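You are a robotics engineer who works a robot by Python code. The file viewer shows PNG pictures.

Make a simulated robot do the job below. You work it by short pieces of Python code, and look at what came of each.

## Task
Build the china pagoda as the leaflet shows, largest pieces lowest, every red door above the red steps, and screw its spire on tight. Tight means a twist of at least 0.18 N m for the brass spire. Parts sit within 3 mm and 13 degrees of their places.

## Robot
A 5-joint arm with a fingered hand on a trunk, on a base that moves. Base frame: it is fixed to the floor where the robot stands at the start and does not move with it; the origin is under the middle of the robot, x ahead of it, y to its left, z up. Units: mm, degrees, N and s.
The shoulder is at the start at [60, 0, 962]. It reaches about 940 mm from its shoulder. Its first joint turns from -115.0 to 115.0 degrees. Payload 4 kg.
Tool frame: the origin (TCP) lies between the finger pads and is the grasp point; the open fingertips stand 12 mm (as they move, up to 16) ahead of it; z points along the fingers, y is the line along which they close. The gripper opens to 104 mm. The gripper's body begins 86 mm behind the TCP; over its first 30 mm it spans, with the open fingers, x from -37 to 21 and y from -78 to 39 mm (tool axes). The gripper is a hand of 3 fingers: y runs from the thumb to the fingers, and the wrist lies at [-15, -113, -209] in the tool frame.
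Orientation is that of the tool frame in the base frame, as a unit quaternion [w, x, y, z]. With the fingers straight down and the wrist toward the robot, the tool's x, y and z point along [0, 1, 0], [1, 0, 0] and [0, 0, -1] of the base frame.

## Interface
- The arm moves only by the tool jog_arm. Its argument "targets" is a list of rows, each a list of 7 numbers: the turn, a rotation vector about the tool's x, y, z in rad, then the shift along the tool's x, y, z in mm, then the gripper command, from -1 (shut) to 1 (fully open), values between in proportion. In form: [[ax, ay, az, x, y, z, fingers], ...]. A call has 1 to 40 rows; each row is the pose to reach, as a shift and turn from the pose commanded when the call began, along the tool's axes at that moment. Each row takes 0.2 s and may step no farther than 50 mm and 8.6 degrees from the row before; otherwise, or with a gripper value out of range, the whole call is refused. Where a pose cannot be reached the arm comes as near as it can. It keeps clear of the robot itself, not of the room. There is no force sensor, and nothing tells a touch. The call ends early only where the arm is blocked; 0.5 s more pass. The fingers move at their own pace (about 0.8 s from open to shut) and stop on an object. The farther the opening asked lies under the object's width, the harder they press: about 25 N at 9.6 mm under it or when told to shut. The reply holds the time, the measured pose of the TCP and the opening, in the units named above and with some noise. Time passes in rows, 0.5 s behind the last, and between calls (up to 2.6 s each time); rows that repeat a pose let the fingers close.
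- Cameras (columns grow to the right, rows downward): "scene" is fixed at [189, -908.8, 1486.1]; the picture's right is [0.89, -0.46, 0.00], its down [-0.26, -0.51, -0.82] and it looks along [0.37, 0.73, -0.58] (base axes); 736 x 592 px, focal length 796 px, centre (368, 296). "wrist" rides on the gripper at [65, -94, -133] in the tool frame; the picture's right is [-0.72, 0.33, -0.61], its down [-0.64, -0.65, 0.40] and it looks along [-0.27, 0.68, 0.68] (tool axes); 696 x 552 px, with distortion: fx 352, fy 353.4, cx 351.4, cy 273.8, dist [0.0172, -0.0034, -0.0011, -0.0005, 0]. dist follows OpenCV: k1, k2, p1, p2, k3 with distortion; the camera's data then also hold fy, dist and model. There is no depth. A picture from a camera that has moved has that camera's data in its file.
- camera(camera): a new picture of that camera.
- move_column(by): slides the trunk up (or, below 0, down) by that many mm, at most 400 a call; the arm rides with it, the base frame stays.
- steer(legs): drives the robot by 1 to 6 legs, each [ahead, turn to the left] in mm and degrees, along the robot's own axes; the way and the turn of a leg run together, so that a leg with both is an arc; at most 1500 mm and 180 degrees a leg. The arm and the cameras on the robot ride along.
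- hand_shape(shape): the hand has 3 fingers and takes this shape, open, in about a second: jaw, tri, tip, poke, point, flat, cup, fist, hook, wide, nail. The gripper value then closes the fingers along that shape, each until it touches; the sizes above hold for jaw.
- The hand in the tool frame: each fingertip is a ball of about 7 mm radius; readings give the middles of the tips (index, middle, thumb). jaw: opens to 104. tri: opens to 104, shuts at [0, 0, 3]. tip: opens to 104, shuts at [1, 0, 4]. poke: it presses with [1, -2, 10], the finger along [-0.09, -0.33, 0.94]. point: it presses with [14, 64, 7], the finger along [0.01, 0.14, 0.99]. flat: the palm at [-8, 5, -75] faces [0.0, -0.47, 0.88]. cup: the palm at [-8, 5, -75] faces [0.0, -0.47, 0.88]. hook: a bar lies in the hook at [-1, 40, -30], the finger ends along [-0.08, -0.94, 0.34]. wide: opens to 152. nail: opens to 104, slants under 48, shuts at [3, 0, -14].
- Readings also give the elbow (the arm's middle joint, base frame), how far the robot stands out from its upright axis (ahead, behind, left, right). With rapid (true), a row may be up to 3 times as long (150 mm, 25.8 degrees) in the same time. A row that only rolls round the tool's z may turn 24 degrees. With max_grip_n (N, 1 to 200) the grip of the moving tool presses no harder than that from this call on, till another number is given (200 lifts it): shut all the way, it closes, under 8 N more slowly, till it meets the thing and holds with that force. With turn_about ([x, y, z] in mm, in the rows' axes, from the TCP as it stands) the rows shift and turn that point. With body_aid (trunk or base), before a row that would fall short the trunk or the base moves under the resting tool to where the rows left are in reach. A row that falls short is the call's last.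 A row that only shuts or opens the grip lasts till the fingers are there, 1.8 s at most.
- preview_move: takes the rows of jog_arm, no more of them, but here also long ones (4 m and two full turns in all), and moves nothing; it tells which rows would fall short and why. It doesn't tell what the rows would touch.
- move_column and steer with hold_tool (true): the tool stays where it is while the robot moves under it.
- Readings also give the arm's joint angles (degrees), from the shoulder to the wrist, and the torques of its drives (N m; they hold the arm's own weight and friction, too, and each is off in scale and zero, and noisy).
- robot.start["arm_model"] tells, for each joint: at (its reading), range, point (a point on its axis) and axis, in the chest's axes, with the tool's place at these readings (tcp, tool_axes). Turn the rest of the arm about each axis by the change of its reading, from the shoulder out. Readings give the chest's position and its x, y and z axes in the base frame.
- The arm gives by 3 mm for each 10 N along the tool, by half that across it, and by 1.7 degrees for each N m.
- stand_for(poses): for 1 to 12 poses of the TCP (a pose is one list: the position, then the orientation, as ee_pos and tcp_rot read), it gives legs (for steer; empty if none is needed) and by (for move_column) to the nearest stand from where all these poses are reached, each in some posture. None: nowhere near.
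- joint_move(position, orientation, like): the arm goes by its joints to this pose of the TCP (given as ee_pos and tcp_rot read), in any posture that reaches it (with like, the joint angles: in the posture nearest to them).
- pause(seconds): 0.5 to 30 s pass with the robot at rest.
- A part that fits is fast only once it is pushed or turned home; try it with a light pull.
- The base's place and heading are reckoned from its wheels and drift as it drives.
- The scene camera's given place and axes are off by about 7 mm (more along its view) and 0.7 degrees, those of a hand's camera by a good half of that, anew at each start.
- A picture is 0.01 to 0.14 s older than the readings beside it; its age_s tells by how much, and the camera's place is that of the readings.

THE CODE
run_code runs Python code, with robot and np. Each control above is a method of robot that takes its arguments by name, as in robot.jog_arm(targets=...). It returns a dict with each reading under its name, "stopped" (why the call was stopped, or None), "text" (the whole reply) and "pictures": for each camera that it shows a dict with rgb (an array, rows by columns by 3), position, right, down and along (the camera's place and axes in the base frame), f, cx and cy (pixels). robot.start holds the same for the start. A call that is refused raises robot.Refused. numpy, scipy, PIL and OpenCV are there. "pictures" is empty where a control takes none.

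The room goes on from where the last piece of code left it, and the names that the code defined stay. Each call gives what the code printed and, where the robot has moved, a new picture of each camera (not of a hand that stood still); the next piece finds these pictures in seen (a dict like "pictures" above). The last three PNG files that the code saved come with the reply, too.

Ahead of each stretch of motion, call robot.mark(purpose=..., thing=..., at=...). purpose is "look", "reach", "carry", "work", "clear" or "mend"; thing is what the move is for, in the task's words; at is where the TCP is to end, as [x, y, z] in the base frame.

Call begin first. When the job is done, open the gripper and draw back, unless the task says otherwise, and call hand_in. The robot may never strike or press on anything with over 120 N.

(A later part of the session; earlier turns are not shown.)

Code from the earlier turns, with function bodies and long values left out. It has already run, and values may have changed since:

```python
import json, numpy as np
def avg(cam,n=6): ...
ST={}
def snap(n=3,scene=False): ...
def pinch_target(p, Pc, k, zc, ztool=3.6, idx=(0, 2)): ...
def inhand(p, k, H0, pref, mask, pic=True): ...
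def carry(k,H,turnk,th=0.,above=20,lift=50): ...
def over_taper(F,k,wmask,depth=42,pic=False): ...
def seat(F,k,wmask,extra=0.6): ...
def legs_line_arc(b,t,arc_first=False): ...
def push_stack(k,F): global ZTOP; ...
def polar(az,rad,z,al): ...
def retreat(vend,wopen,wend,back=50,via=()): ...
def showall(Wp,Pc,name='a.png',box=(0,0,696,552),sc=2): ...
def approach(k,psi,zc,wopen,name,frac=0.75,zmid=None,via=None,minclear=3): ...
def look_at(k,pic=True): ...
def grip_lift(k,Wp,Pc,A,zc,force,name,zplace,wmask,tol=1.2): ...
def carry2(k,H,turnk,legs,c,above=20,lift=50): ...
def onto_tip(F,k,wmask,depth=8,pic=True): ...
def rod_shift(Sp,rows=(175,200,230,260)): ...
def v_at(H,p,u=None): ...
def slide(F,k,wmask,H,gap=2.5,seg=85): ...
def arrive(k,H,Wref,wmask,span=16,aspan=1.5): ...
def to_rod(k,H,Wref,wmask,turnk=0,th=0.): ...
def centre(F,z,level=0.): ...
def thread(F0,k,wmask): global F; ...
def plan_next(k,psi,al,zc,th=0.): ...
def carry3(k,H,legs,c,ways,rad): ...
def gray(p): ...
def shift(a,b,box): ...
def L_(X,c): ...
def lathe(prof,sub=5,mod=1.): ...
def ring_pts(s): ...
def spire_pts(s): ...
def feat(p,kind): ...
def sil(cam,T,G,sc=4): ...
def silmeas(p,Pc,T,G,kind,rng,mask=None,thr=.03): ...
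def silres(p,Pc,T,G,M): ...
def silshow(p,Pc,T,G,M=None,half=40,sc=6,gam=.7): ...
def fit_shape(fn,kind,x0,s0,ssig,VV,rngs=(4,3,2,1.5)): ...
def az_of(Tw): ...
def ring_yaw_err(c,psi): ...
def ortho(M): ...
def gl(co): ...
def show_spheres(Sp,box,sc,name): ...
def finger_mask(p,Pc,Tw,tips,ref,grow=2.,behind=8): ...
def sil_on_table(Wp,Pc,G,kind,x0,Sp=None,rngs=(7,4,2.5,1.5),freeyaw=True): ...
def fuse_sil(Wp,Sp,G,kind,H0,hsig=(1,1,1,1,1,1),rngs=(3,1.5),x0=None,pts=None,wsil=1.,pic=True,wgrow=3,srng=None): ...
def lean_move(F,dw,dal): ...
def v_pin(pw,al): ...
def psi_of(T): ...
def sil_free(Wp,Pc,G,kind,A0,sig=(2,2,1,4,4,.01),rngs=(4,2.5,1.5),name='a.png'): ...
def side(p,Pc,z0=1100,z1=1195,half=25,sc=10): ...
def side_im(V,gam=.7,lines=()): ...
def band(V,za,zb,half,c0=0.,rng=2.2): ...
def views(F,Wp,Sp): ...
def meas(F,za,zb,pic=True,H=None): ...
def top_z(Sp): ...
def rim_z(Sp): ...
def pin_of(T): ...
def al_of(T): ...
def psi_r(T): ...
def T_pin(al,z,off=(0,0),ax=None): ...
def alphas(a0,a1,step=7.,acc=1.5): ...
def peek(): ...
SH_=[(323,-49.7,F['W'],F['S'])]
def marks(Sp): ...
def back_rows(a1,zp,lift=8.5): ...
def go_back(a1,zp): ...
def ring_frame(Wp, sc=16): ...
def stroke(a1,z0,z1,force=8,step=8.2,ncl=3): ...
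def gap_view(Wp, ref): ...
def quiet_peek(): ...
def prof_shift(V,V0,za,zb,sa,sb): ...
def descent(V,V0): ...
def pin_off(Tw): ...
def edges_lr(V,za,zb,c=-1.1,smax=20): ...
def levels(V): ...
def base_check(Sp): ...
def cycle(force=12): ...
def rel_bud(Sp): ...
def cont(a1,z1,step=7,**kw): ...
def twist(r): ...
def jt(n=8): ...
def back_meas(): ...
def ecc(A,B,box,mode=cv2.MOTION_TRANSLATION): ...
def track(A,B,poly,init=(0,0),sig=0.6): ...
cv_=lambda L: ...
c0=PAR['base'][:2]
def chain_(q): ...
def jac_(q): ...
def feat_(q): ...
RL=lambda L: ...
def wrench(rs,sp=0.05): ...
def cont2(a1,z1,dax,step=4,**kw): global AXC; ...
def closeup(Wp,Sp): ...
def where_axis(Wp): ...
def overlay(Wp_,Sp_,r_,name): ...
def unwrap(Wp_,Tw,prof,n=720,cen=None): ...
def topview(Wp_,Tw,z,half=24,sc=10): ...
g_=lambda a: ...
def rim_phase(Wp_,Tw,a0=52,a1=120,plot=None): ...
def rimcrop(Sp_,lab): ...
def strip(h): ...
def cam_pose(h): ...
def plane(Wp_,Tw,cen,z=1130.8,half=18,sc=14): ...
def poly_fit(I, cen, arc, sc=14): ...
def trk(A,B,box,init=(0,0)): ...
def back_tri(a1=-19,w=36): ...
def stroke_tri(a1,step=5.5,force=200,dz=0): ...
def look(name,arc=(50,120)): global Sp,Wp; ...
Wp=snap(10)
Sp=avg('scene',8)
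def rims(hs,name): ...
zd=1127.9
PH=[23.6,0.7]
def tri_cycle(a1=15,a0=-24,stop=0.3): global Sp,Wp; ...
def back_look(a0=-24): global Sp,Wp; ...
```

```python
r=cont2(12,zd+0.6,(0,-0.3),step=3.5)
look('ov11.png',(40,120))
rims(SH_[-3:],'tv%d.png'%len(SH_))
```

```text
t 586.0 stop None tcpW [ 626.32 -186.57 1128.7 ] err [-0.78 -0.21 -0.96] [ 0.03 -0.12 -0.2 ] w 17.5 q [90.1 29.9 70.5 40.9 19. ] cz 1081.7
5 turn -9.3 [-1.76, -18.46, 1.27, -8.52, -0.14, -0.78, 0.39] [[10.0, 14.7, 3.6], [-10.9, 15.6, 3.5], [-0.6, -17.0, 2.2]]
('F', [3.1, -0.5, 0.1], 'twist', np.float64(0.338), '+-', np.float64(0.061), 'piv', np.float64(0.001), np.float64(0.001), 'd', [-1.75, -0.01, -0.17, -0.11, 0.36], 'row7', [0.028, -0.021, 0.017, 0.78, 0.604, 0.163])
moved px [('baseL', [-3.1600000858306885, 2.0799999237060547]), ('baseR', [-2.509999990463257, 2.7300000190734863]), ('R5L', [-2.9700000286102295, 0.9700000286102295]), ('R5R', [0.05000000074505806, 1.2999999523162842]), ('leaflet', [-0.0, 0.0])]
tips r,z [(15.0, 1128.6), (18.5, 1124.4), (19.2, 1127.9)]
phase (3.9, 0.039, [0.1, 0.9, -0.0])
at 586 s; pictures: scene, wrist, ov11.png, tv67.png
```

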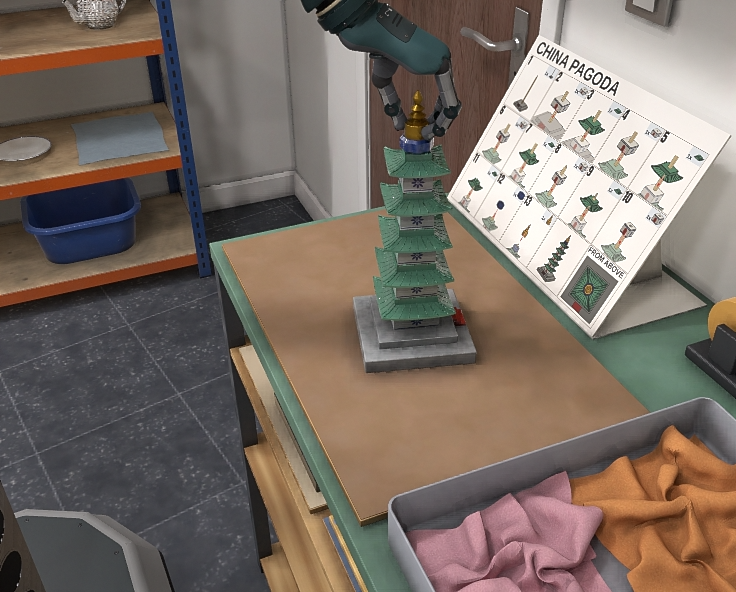

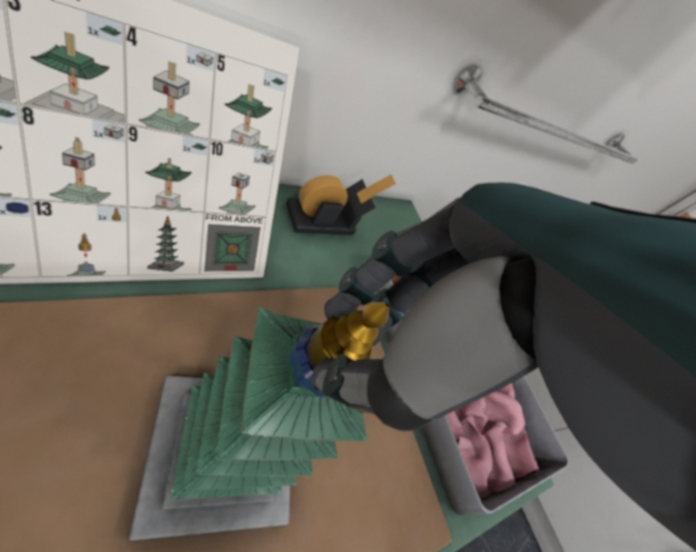

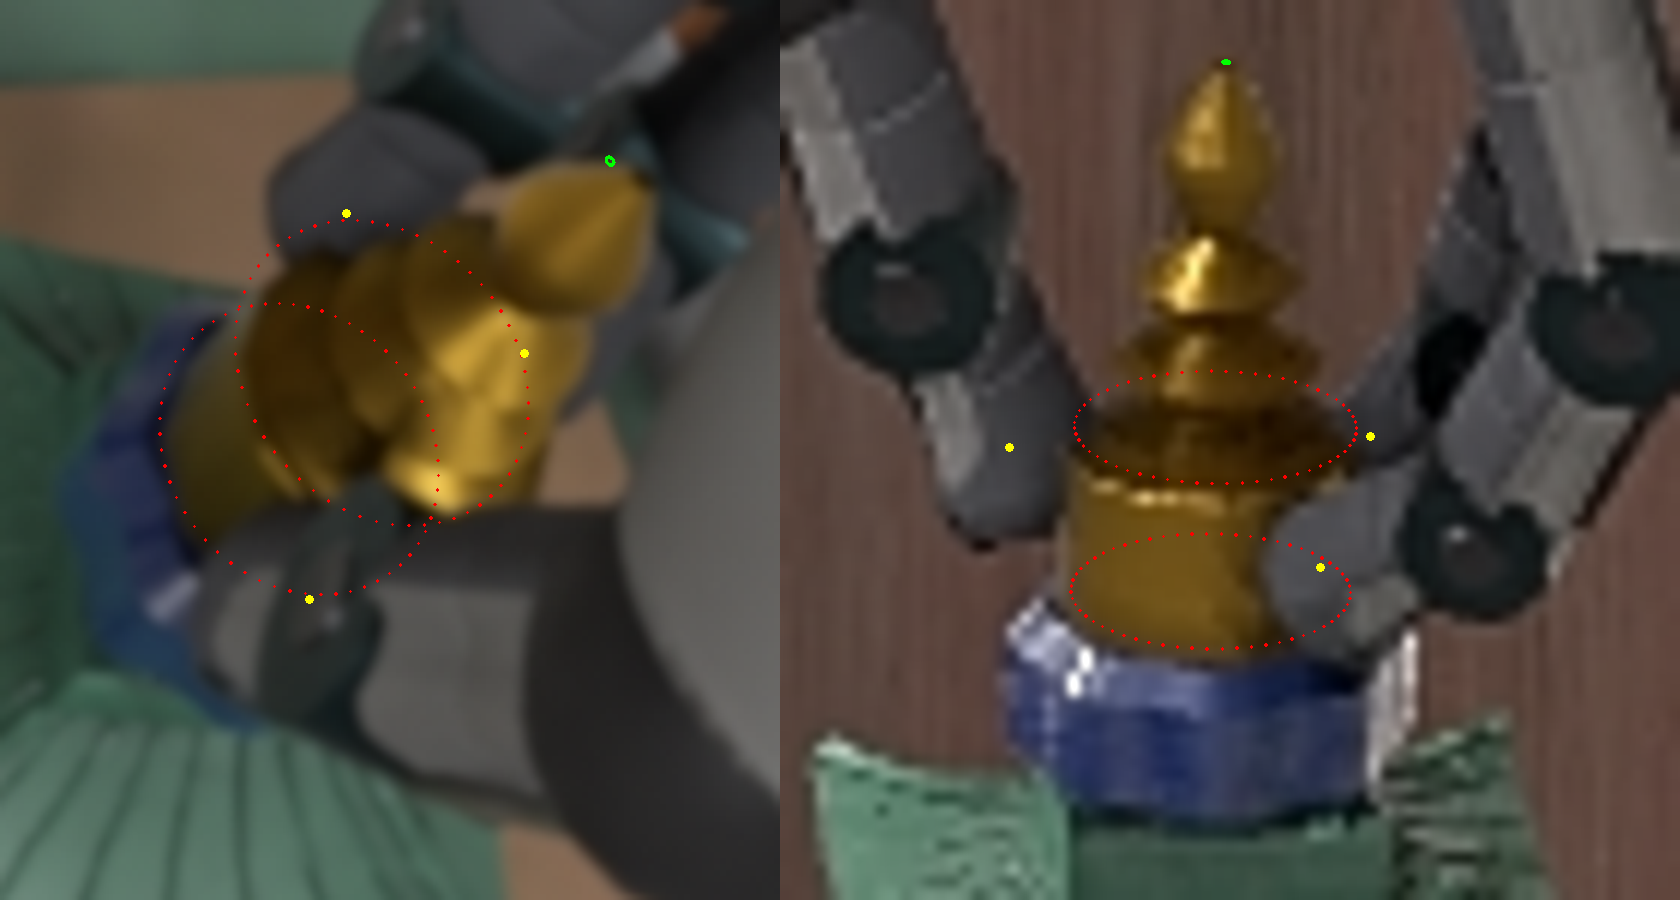

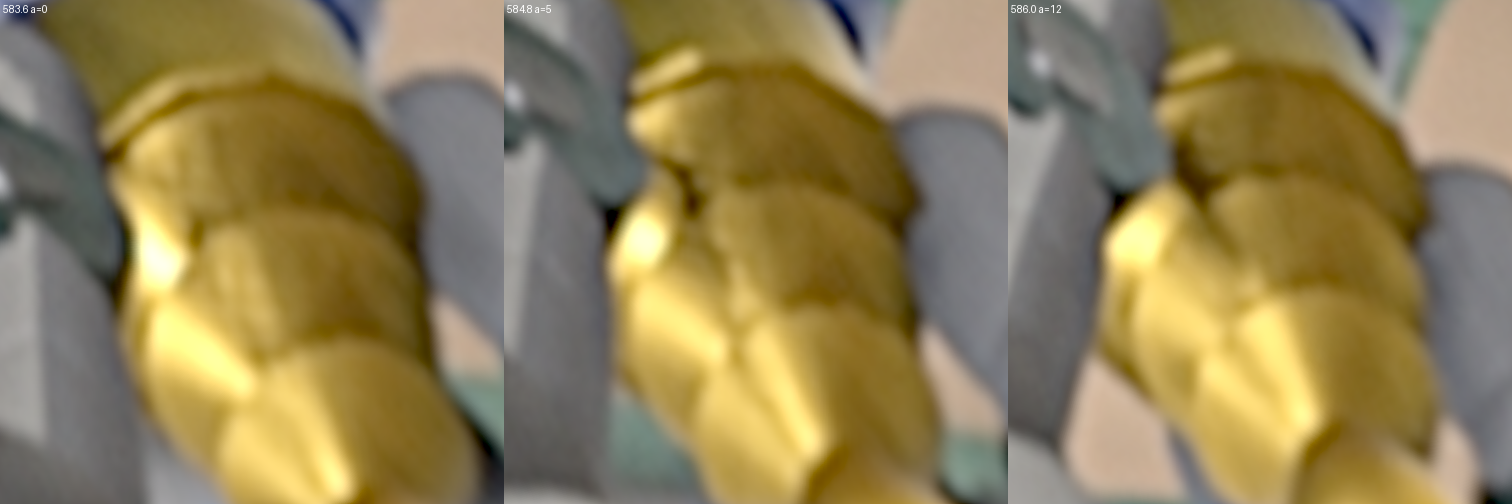

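```python
zd=1127.5; AXC=np.array([86.7,-682.1])
back_look(-15)
r=stroke_tri(0,step=5)
look('ov12.png',(45,125))
rims(SH_[-3:],'tv%d.png'%len(SH_))
```

```text
t 588.7 stop None tcpW [ 627.66 -185.95 1128.8 ] err [-0.7  -2.28 -0.54] [0.02 0.11 0.07] w 37.7 q [ 87.9  31.   68.   41.4 -24. ] cz 1083.0
8 [0.55, -18.12, 1.42, -8.49, -0.15, -0.54, 0.08] [[9.2, 25.5, 3.6], [-8.3, 24.6, 2.6], [-0.3, -25.9, 2.6]]
('F', [-0.7, -0.0, -0.3], 'twist', np.float64(0.081), '+-', np.float64(0.06), 'piv', np.float64(0.002), np.float64(0.006), 'd', [0.56, 0.58, -0.12, 0.07, 0.04], 'row7', [0.039, 0.001, 0.001, 0.77, 0.603, -0.207])
moved px [('baseL', [-3.200000047683716, 2.049999952316284]), ('baseR', [-2.569999933242798, 2.5799999237060547]), ('R5L', [-3.119999885559082, 1.3799999952316284]), ('R5R', [-1.0, 3.9600000381469727]), ('leaflet', [-0.009999999776482582, 0.0])]
axis in tool [ 1.2 -1.   1.6] z 1127.3 cmd frame [  85.7 -680.5 1127.5] AXC [  86.7 -682.1]
phase (27.4, 0.004, [3.6, -0.3, -0.1]) steps [22.9, 0.0, 3.3]
t 591.7 stop None tcpW [ 627.99 -185.47 1128.4 ] err [ 0.11 -2.5  -0.6 ] [-0.39 -0.24 -0.53] w 17.0 q [89.1 32.1 65.8 44.8 -0.5] cz 1083.1
10 turn -20.3 [1.06, -19.44, 1.2, -7.81, -0.16, -0.27, 0.21] [[10.3, 13.8, 4.0], [-8.5, 17.2, 2.7], [-5.1, -18.0, 2.8]]
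('F', [-1.2, 1.8, 0.1], 'twist', np.float64(0.298), '+-', np.float64(0.058), 'piv', np.float64(0.0), np.float64(-0.004), 'd', [1.07, -0.47, 0.53, 0.35, 0.17], 'row7', [0.036, -0.012, 0.01, 0.795, 0.606, -0.004])
moved px [('baseL', [-3.130000114440918, 2.0799999237060547]), ('baseR', [-2.549999952316284, 2.630000114440918]), ('R5L', [-3.0, 1.0099999904632568]), ('R5R', [-0.6000000238418579, 4.389999866485596]), ('leaflet', [-0.0, 0.0])]
tips r,z [(16.5, 1124.1), (21.2, 1125.5), (18.8, 1125.0)]
phase (2.5, 0.05, [-0.2, 0.4, -0.0])
at 592 s; pictures: scene, wrist, tv68.png, ov12.png, tv69.png
```

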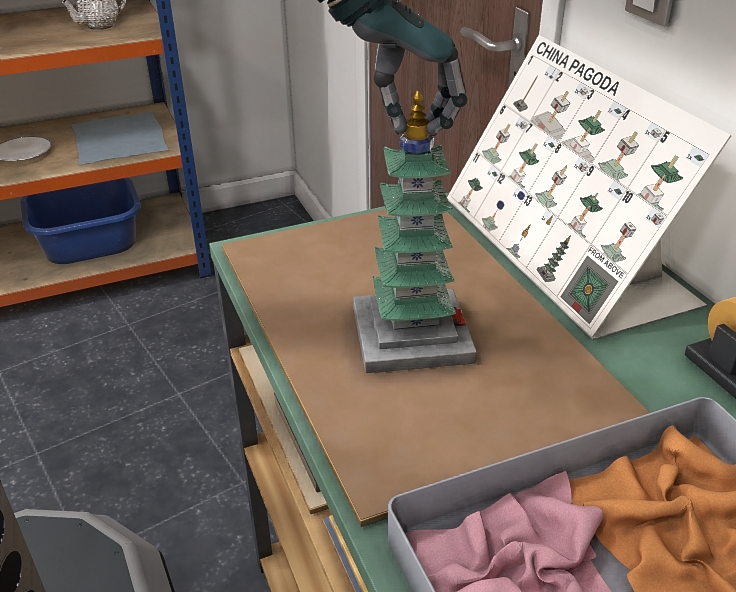

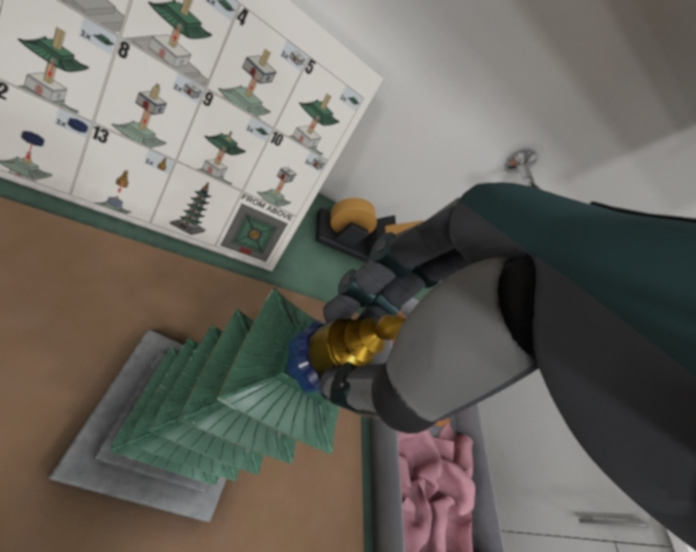

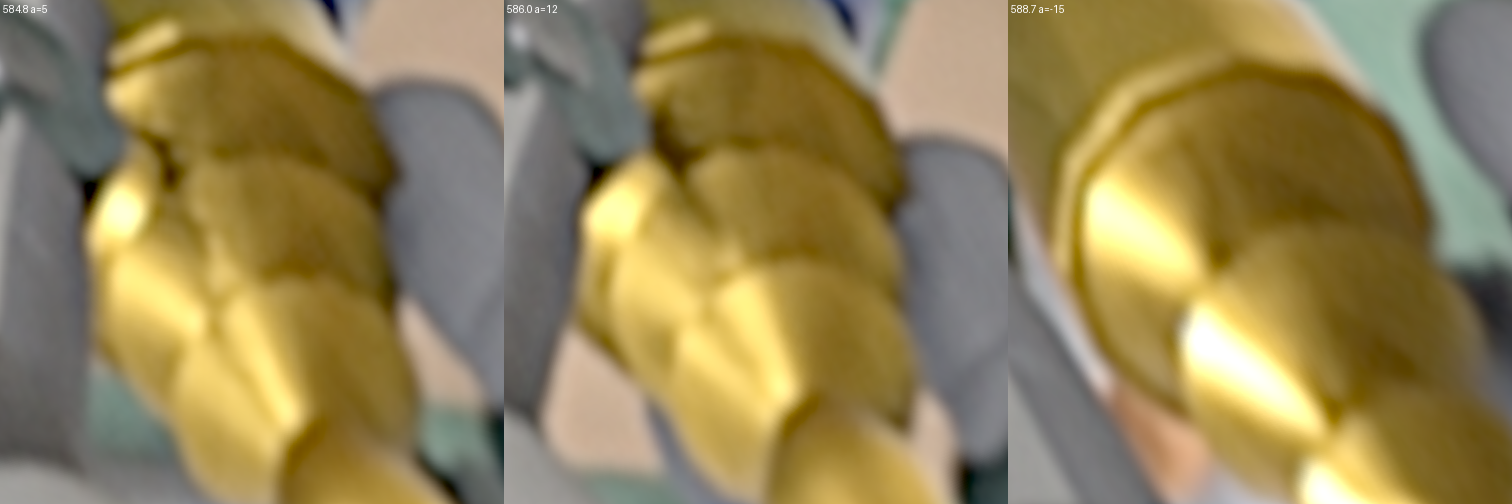

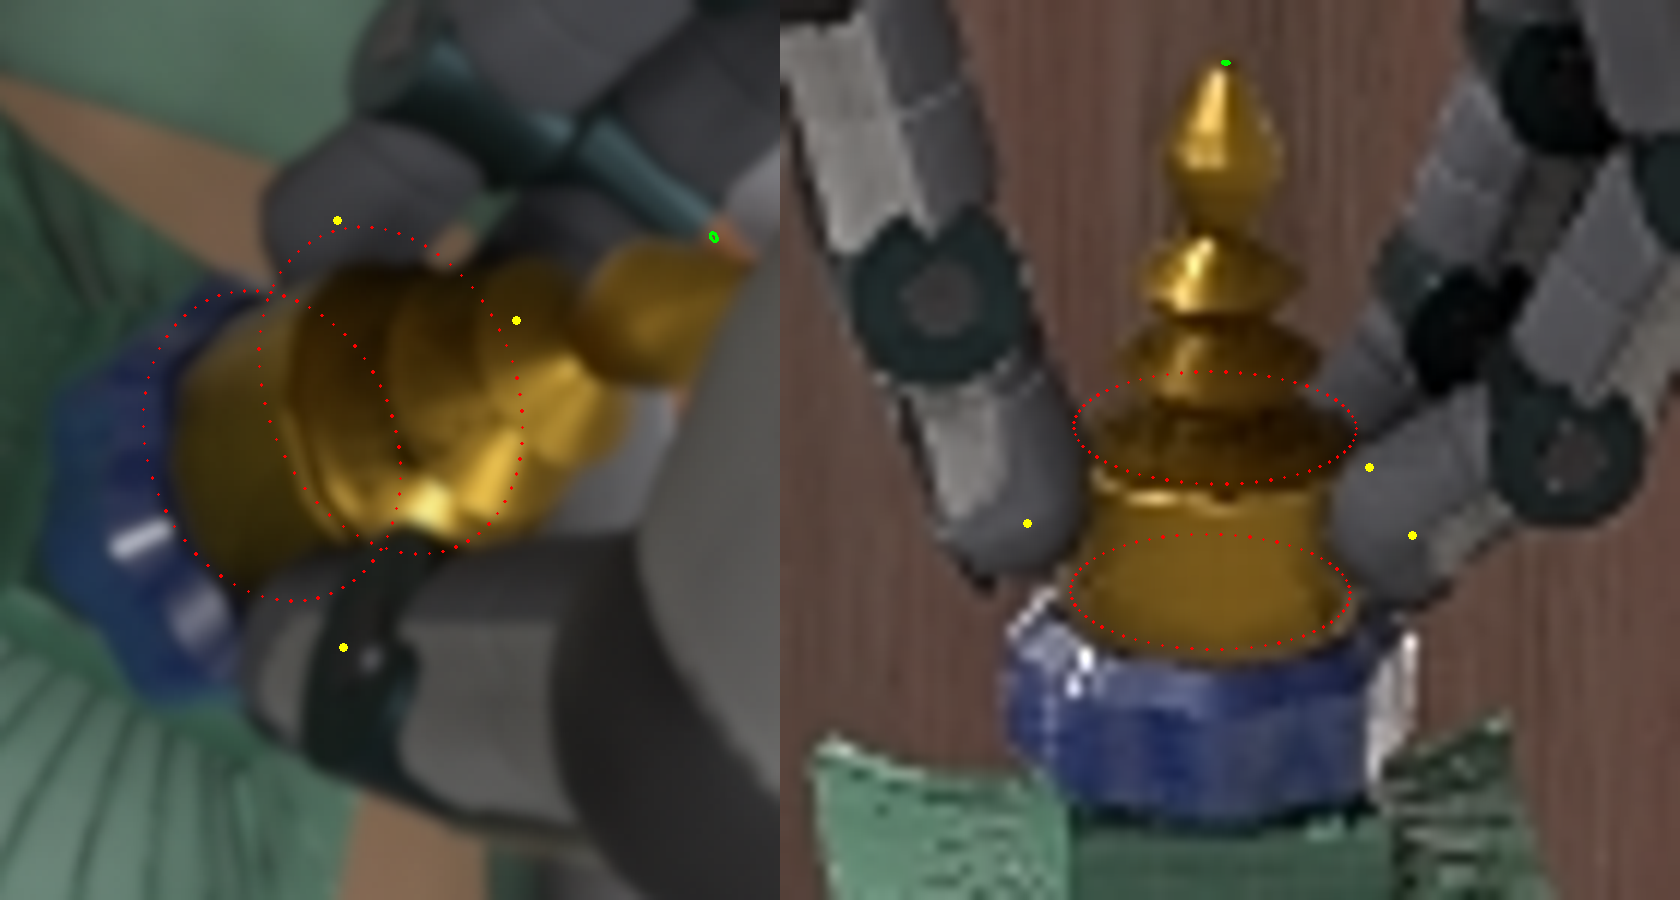

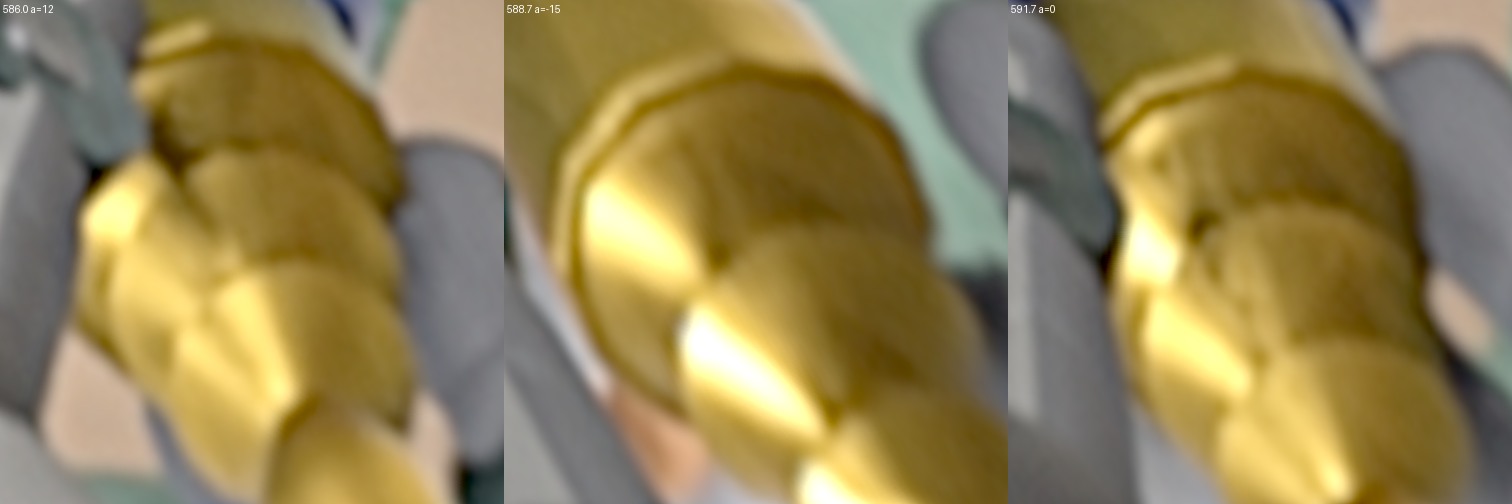

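```python
r=cont2(7,zd+0.4,(0.7,0),step=3.5)
look('ov13.png',(45,125))
rims(SH_[-3:],'tv%d.png'%len(SH_))
```

```text
t 593.1 stop None tcpW [ 627.13 -186.32 1128.5 ] err [-0.86 -1.06 -0.71] [ 0.21 -0.23 -0.22] w 16.7 q [89.7 31.3 67.5 43.8 11.3] cz 1083.4
5 turn -9.7 [-2.05, -20.0, 1.4, -8.16, -0.13, -0.21, 0.38] [[10.3, 13.8, 4.0], [-8.1, 15.6, 2.8], [-1.9, -18.5, 1.7]]
('F', [3.4, 2.9, 1.3], 'twist', np.float64(0.349), '+-', np.float64(0.059), 'piv', np.float64(0.001), np.float64(-0.003), 'd', [-2.04, -1.21, 0.18, 0.43, 0.35], 'row7', [0.032, -0.018, 0.014, 0.794, 0.6, 0.095])
moved px [('baseL', [-3.319999933242798, 1.909999966621399]), ('baseR', [-2.75, 2.6700000762939453]), ('R5L', [-3.1700000762939453, 0.8600000143051147]), ('R5R', [0.2800000011920929, -0.019999999552965164]), ('leaflet', [-0.0, 0.0])]
tips r,z [(15.8, 1127.9), (16.9, 1126.8), (19.9, 1128.8)]
phase (27.9, 0.227, [-0.1, 0.7, 0.0])
at 593 s; pictures: scene, wrist, ov13.png, tv70.png
```

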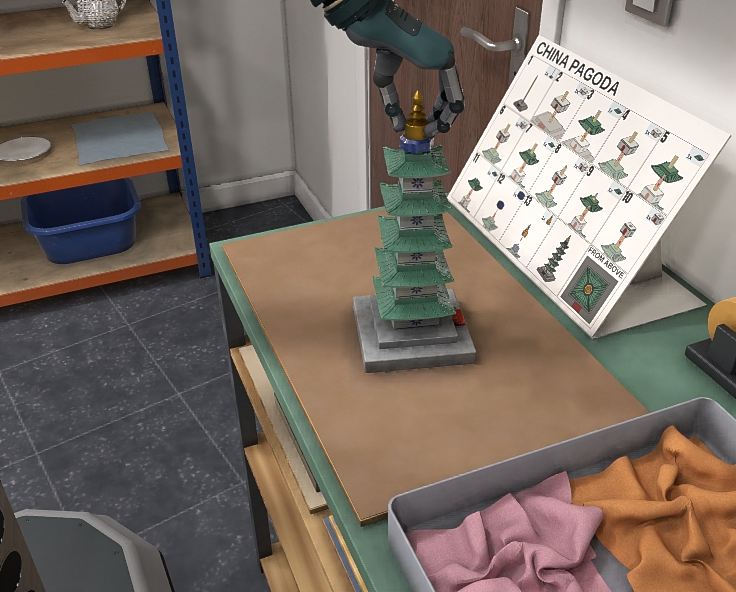

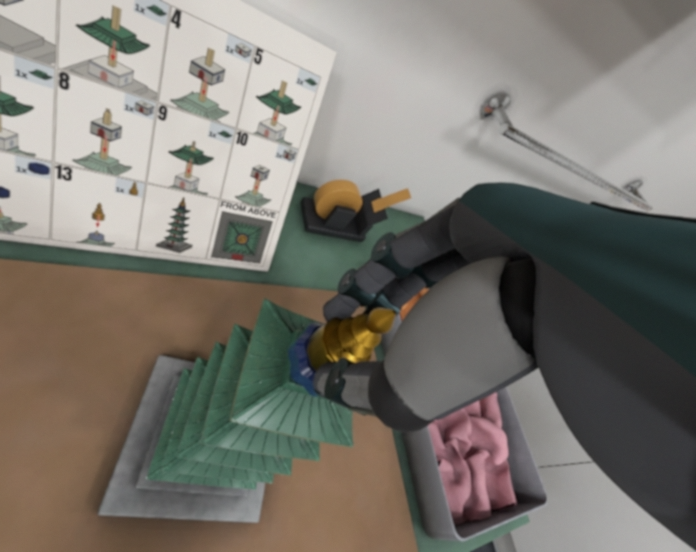

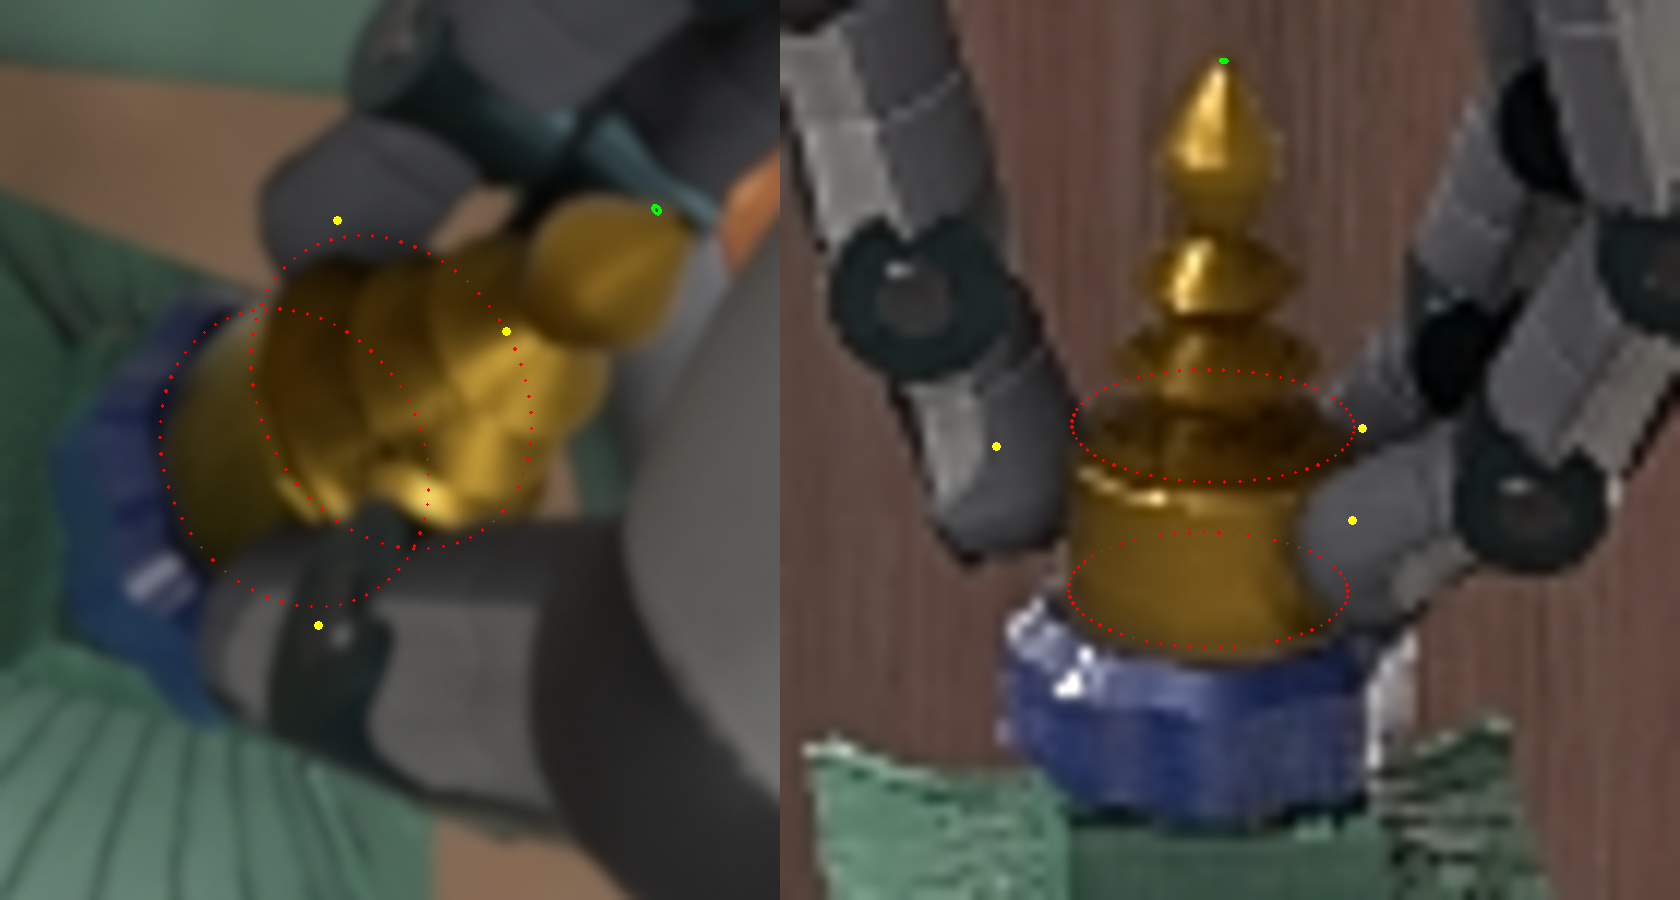

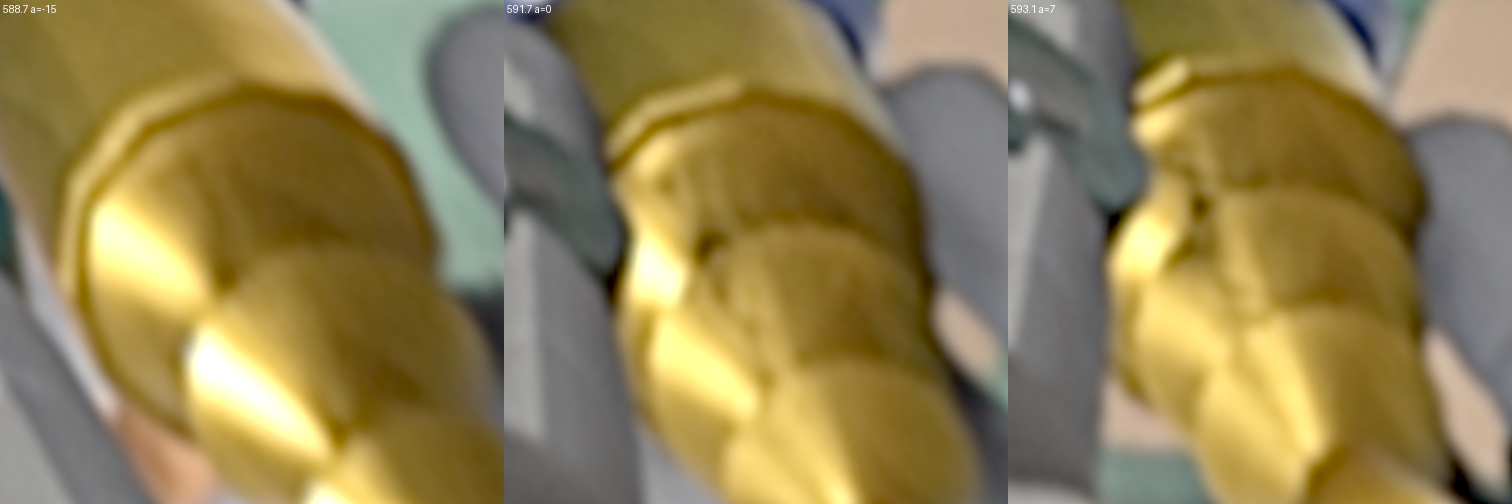

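```python
r=cont2(14,zd+0.8,(-0.2,-0.4),step=3)
look('ov14.png',(40,120))
rims(SH_[-3:],'tv%d.png'%len(SH_))
```

```text
t 594.4 stop None tcpW [ 627.28 -187.13 1128.2 ] err [-1.93 -1.8  -1.19] [ 0.1  -0.6  -0.61] w 17.8 q [90.3 29.4 71.5 39.9 21.6] cz 1083.4
6 turn -9.1 [-0.7, -18.93, 1.27, -7.95, -0.15, -0.28, 0.33] [[8.8, 15.8, 3.8], [-8.1, 15.6, 2.8], [-0.1, -17.8, 2.9]]
('F', [1.5, 2.3, 0.5], 'twist', np.float64(0.396), '+-', np.float64(0.062), 'piv', np.float64(0.001), np.float64(-0.002), 'd', [-0.69, -0.6, 0.41, 0.4, 0.3], 'row7', [0.027, -0.022, 0.018, 0.775, 0.604, 0.186])
moved px [('baseL', [-3.4100000858306885, 1.840000033378601]), ('baseR', [-2.890000104904175, 2.7799999713897705]), ('R5L', [-3.2699999809265137, 0.8100000023841858]), ('R5R', [-0.8999999761581421, 4.360000133514404]), ('leaflet', [0.0, 0.0])]
tips r,z [(17.7, 1126.4), (18.6, 1123.3), (17.5, 1124.9)]
phase (4.1, 0.041, [0.3, 0.9, -0.0])
at 594 s; pictures: scene, wrist, ov14.png, tv71.png
```

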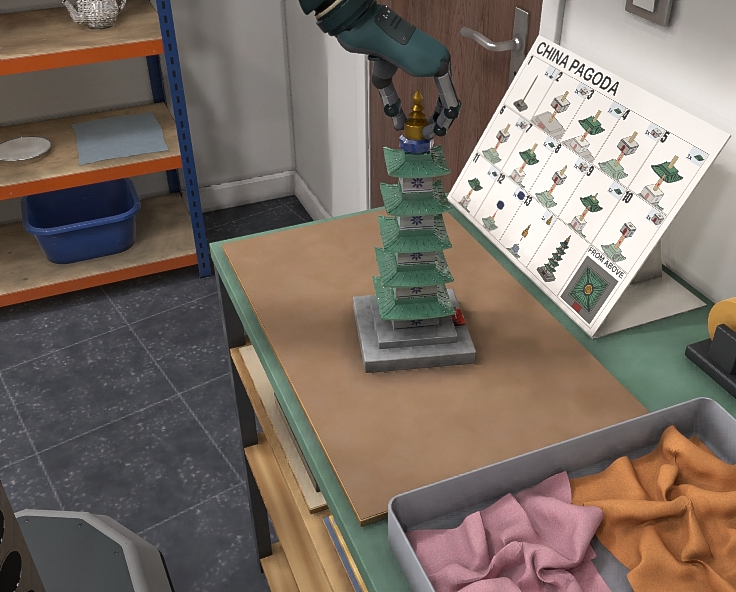

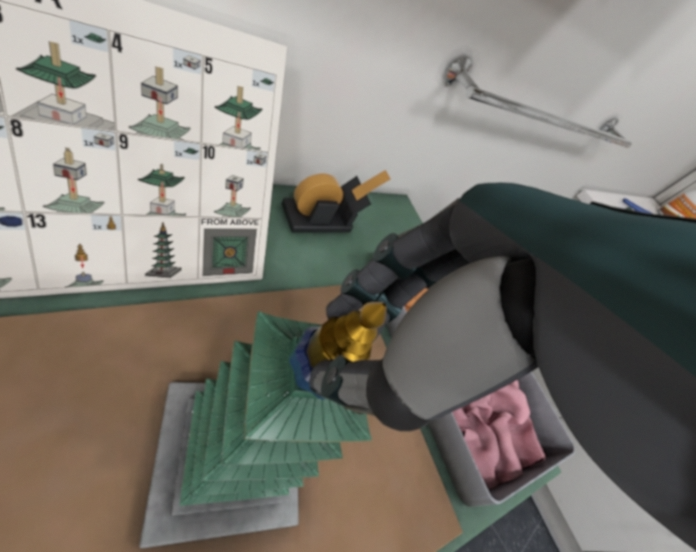

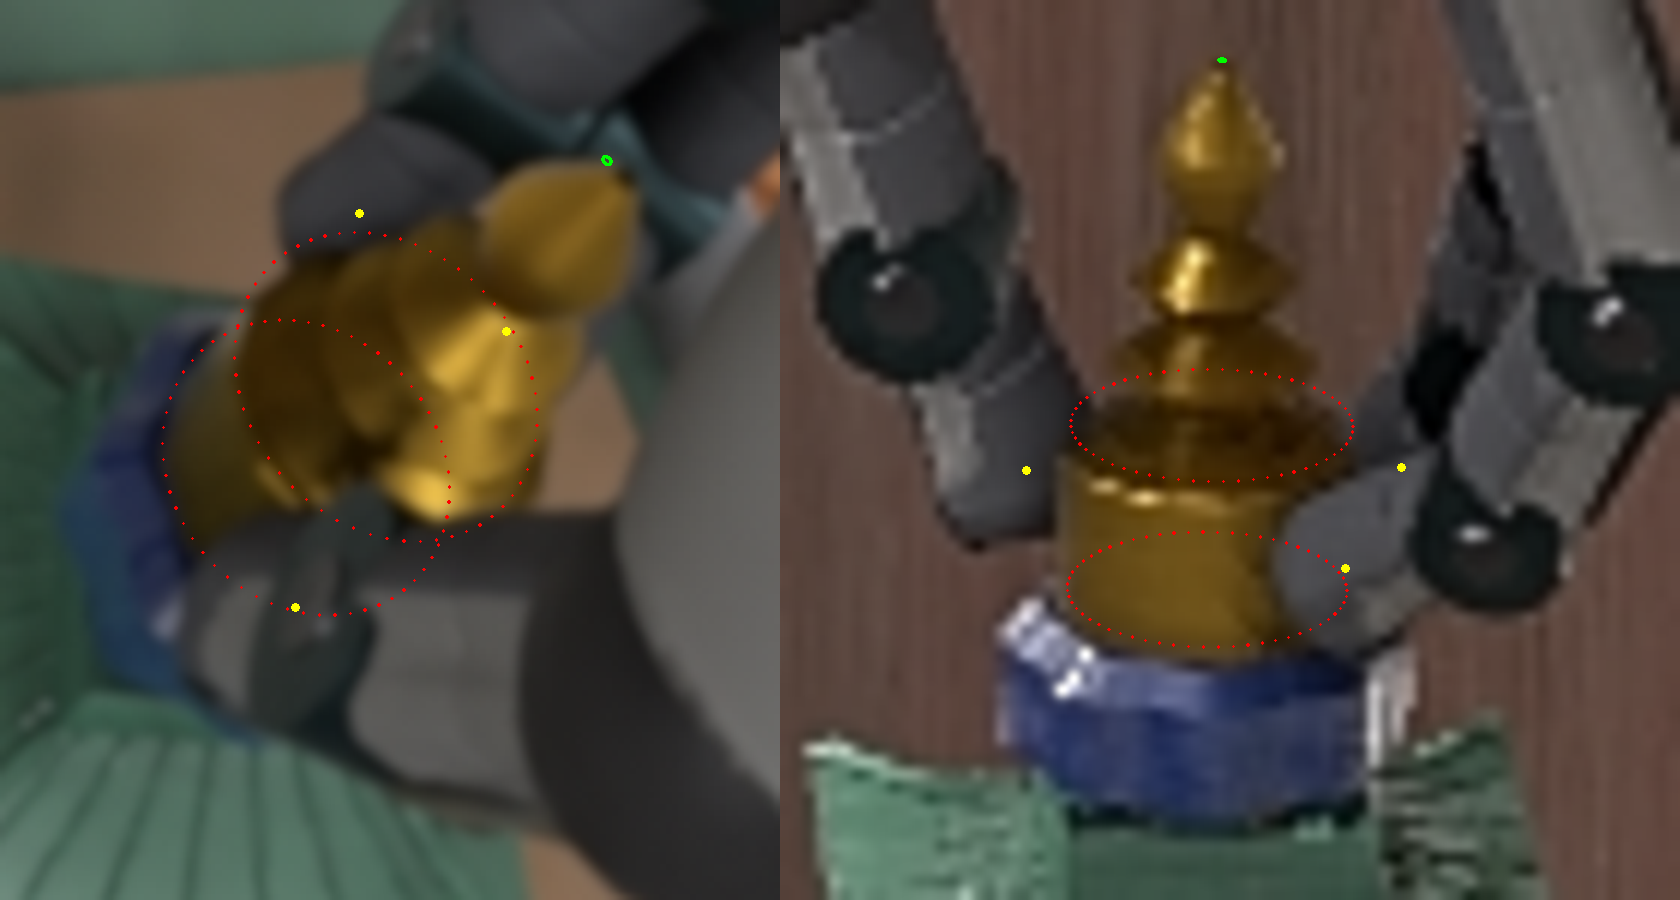

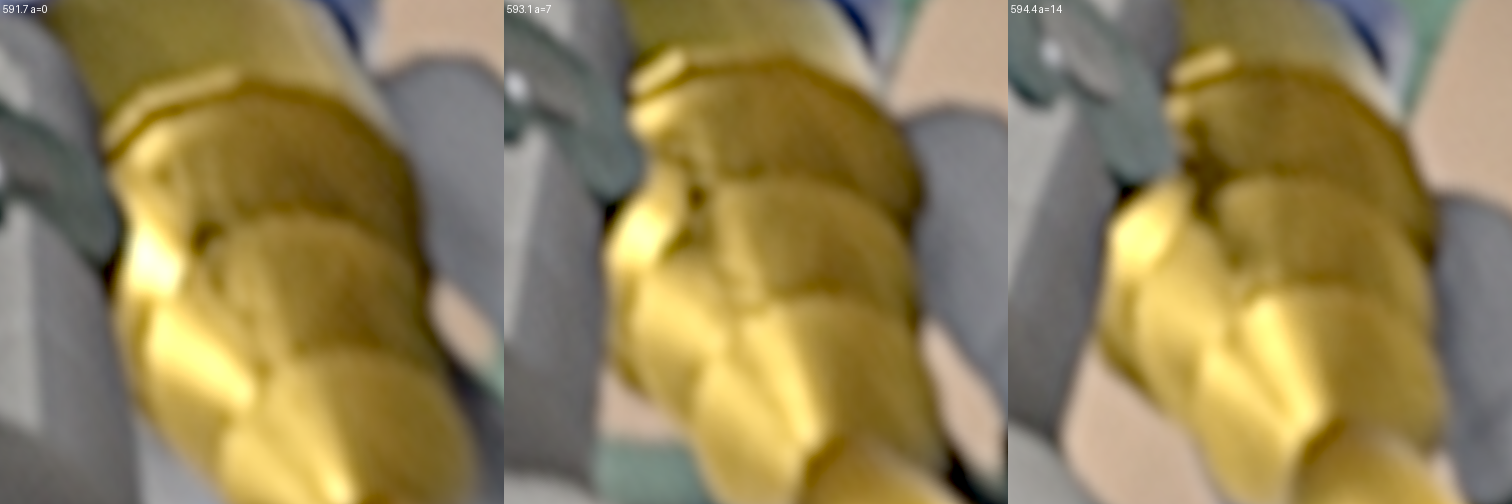

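```python
zd=1127.4; AXC=np.array([86.8,-682.2])
back_look(-15)
r=stroke_tri(2,step=4.5)
look('ov15.png',(45,125))
rims(SH_[-3:],'tv%d.png'%len(SH_))
```

```text
t 597.4 stop None tcpW [ 627.27 -184.12 1127.8 ] err [-0.95 -0.09 -1.44] [ 0.08  0.02 -0.09] w 38.0 q [ 87.8  31.   68.2  41.4 -24.1] cz 1081.7
9 [-0.04, -18.98, 1.38, -8.08, -0.14, -0.67, -0.01] [[8.7, 24.3, 4.7], [-8.2, 25.1, 2.9], [0.5, -26.3, 3.3]]
('F', [-0.1, -0.2, -0.2], 'twist', np.float64(-0.067), '+-', np.float64(0.06), 'piv', np.float64(-0.002), np.float64(-0.006), 'd', [-0.03, -0.28, 0.29, -0.06, -0.05], 'row7', [0.039, 0.001, 0.0, 0.773, 0.6, -0.207])
moved px [('baseL', [-3.4100000858306885, 1.8200000524520874]), ('baseR', [-2.9200000762939453, 2.609999895095825]), ('R5L', [-3.2899999618530273, 1.309999942779541]), ('R5R', [0.029999999329447746, 3.109999895095825]), ('leaflet', [-0.009999999776482582, 0.0])]
axis in tool [2.6 4.9 1.2] z 1126.7 cmd frame [  89.3 -685.6 1127.4] AXC [  86.8 -682.2]
phase (6.6, 0.033, [2.8, 0.3, -0.0]) steps [22.9, 0.0, 3.3, 20.8]
t 600.8 stop None tcpW [ 627.38 -184.03 1127.5 ] err [-0.75 -0.71 -1.35] [ 0.16 -0.19 -0.56] w 17.0 q [89.3 32.2 65.9 45.   2.8] cz 1081.7
11 turn -23.1 [0.86, -20.5, 1.3, -9.18, -0.13, -1.18, 0.26] [[10.1, 14.5, 4.0], [-10.5, 16.4, 3.0], [-5.8, -17.1, 2.3]]
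('F', [-0.8, -1.6, 1.6], 'twist', np.float64(0.266), '+-', np.float64(0.058), 'piv', np.float64(0.001), np.float64(-0.007), 'd', [0.87, -1.51, -0.84, -0.56, 0.23], 'row7', [0.035, -0.014, 0.011, 0.8, 0.6, 0.023])
moved px [('baseL', [-3.3299999237060547, 1.8200000524520874]), ('baseR', [-2.690000057220459, 2.799999952316284]), ('R5L', [-3.059999942779541, 1.100000023841858]), ('R5R', [0.0, -0.05999999865889549]), ('leaflet', [-0.0, 0.0])]
tips r,z [(15.9, 1124.4), (21.7, 1124.7), (19.5, 1125.6)]
phase (3.8, 0.18, [-0.2, 1.0, -0.0])
at 601 s; pictures: scene, wrist, tv72.png, ov15.png, tv73.png
```

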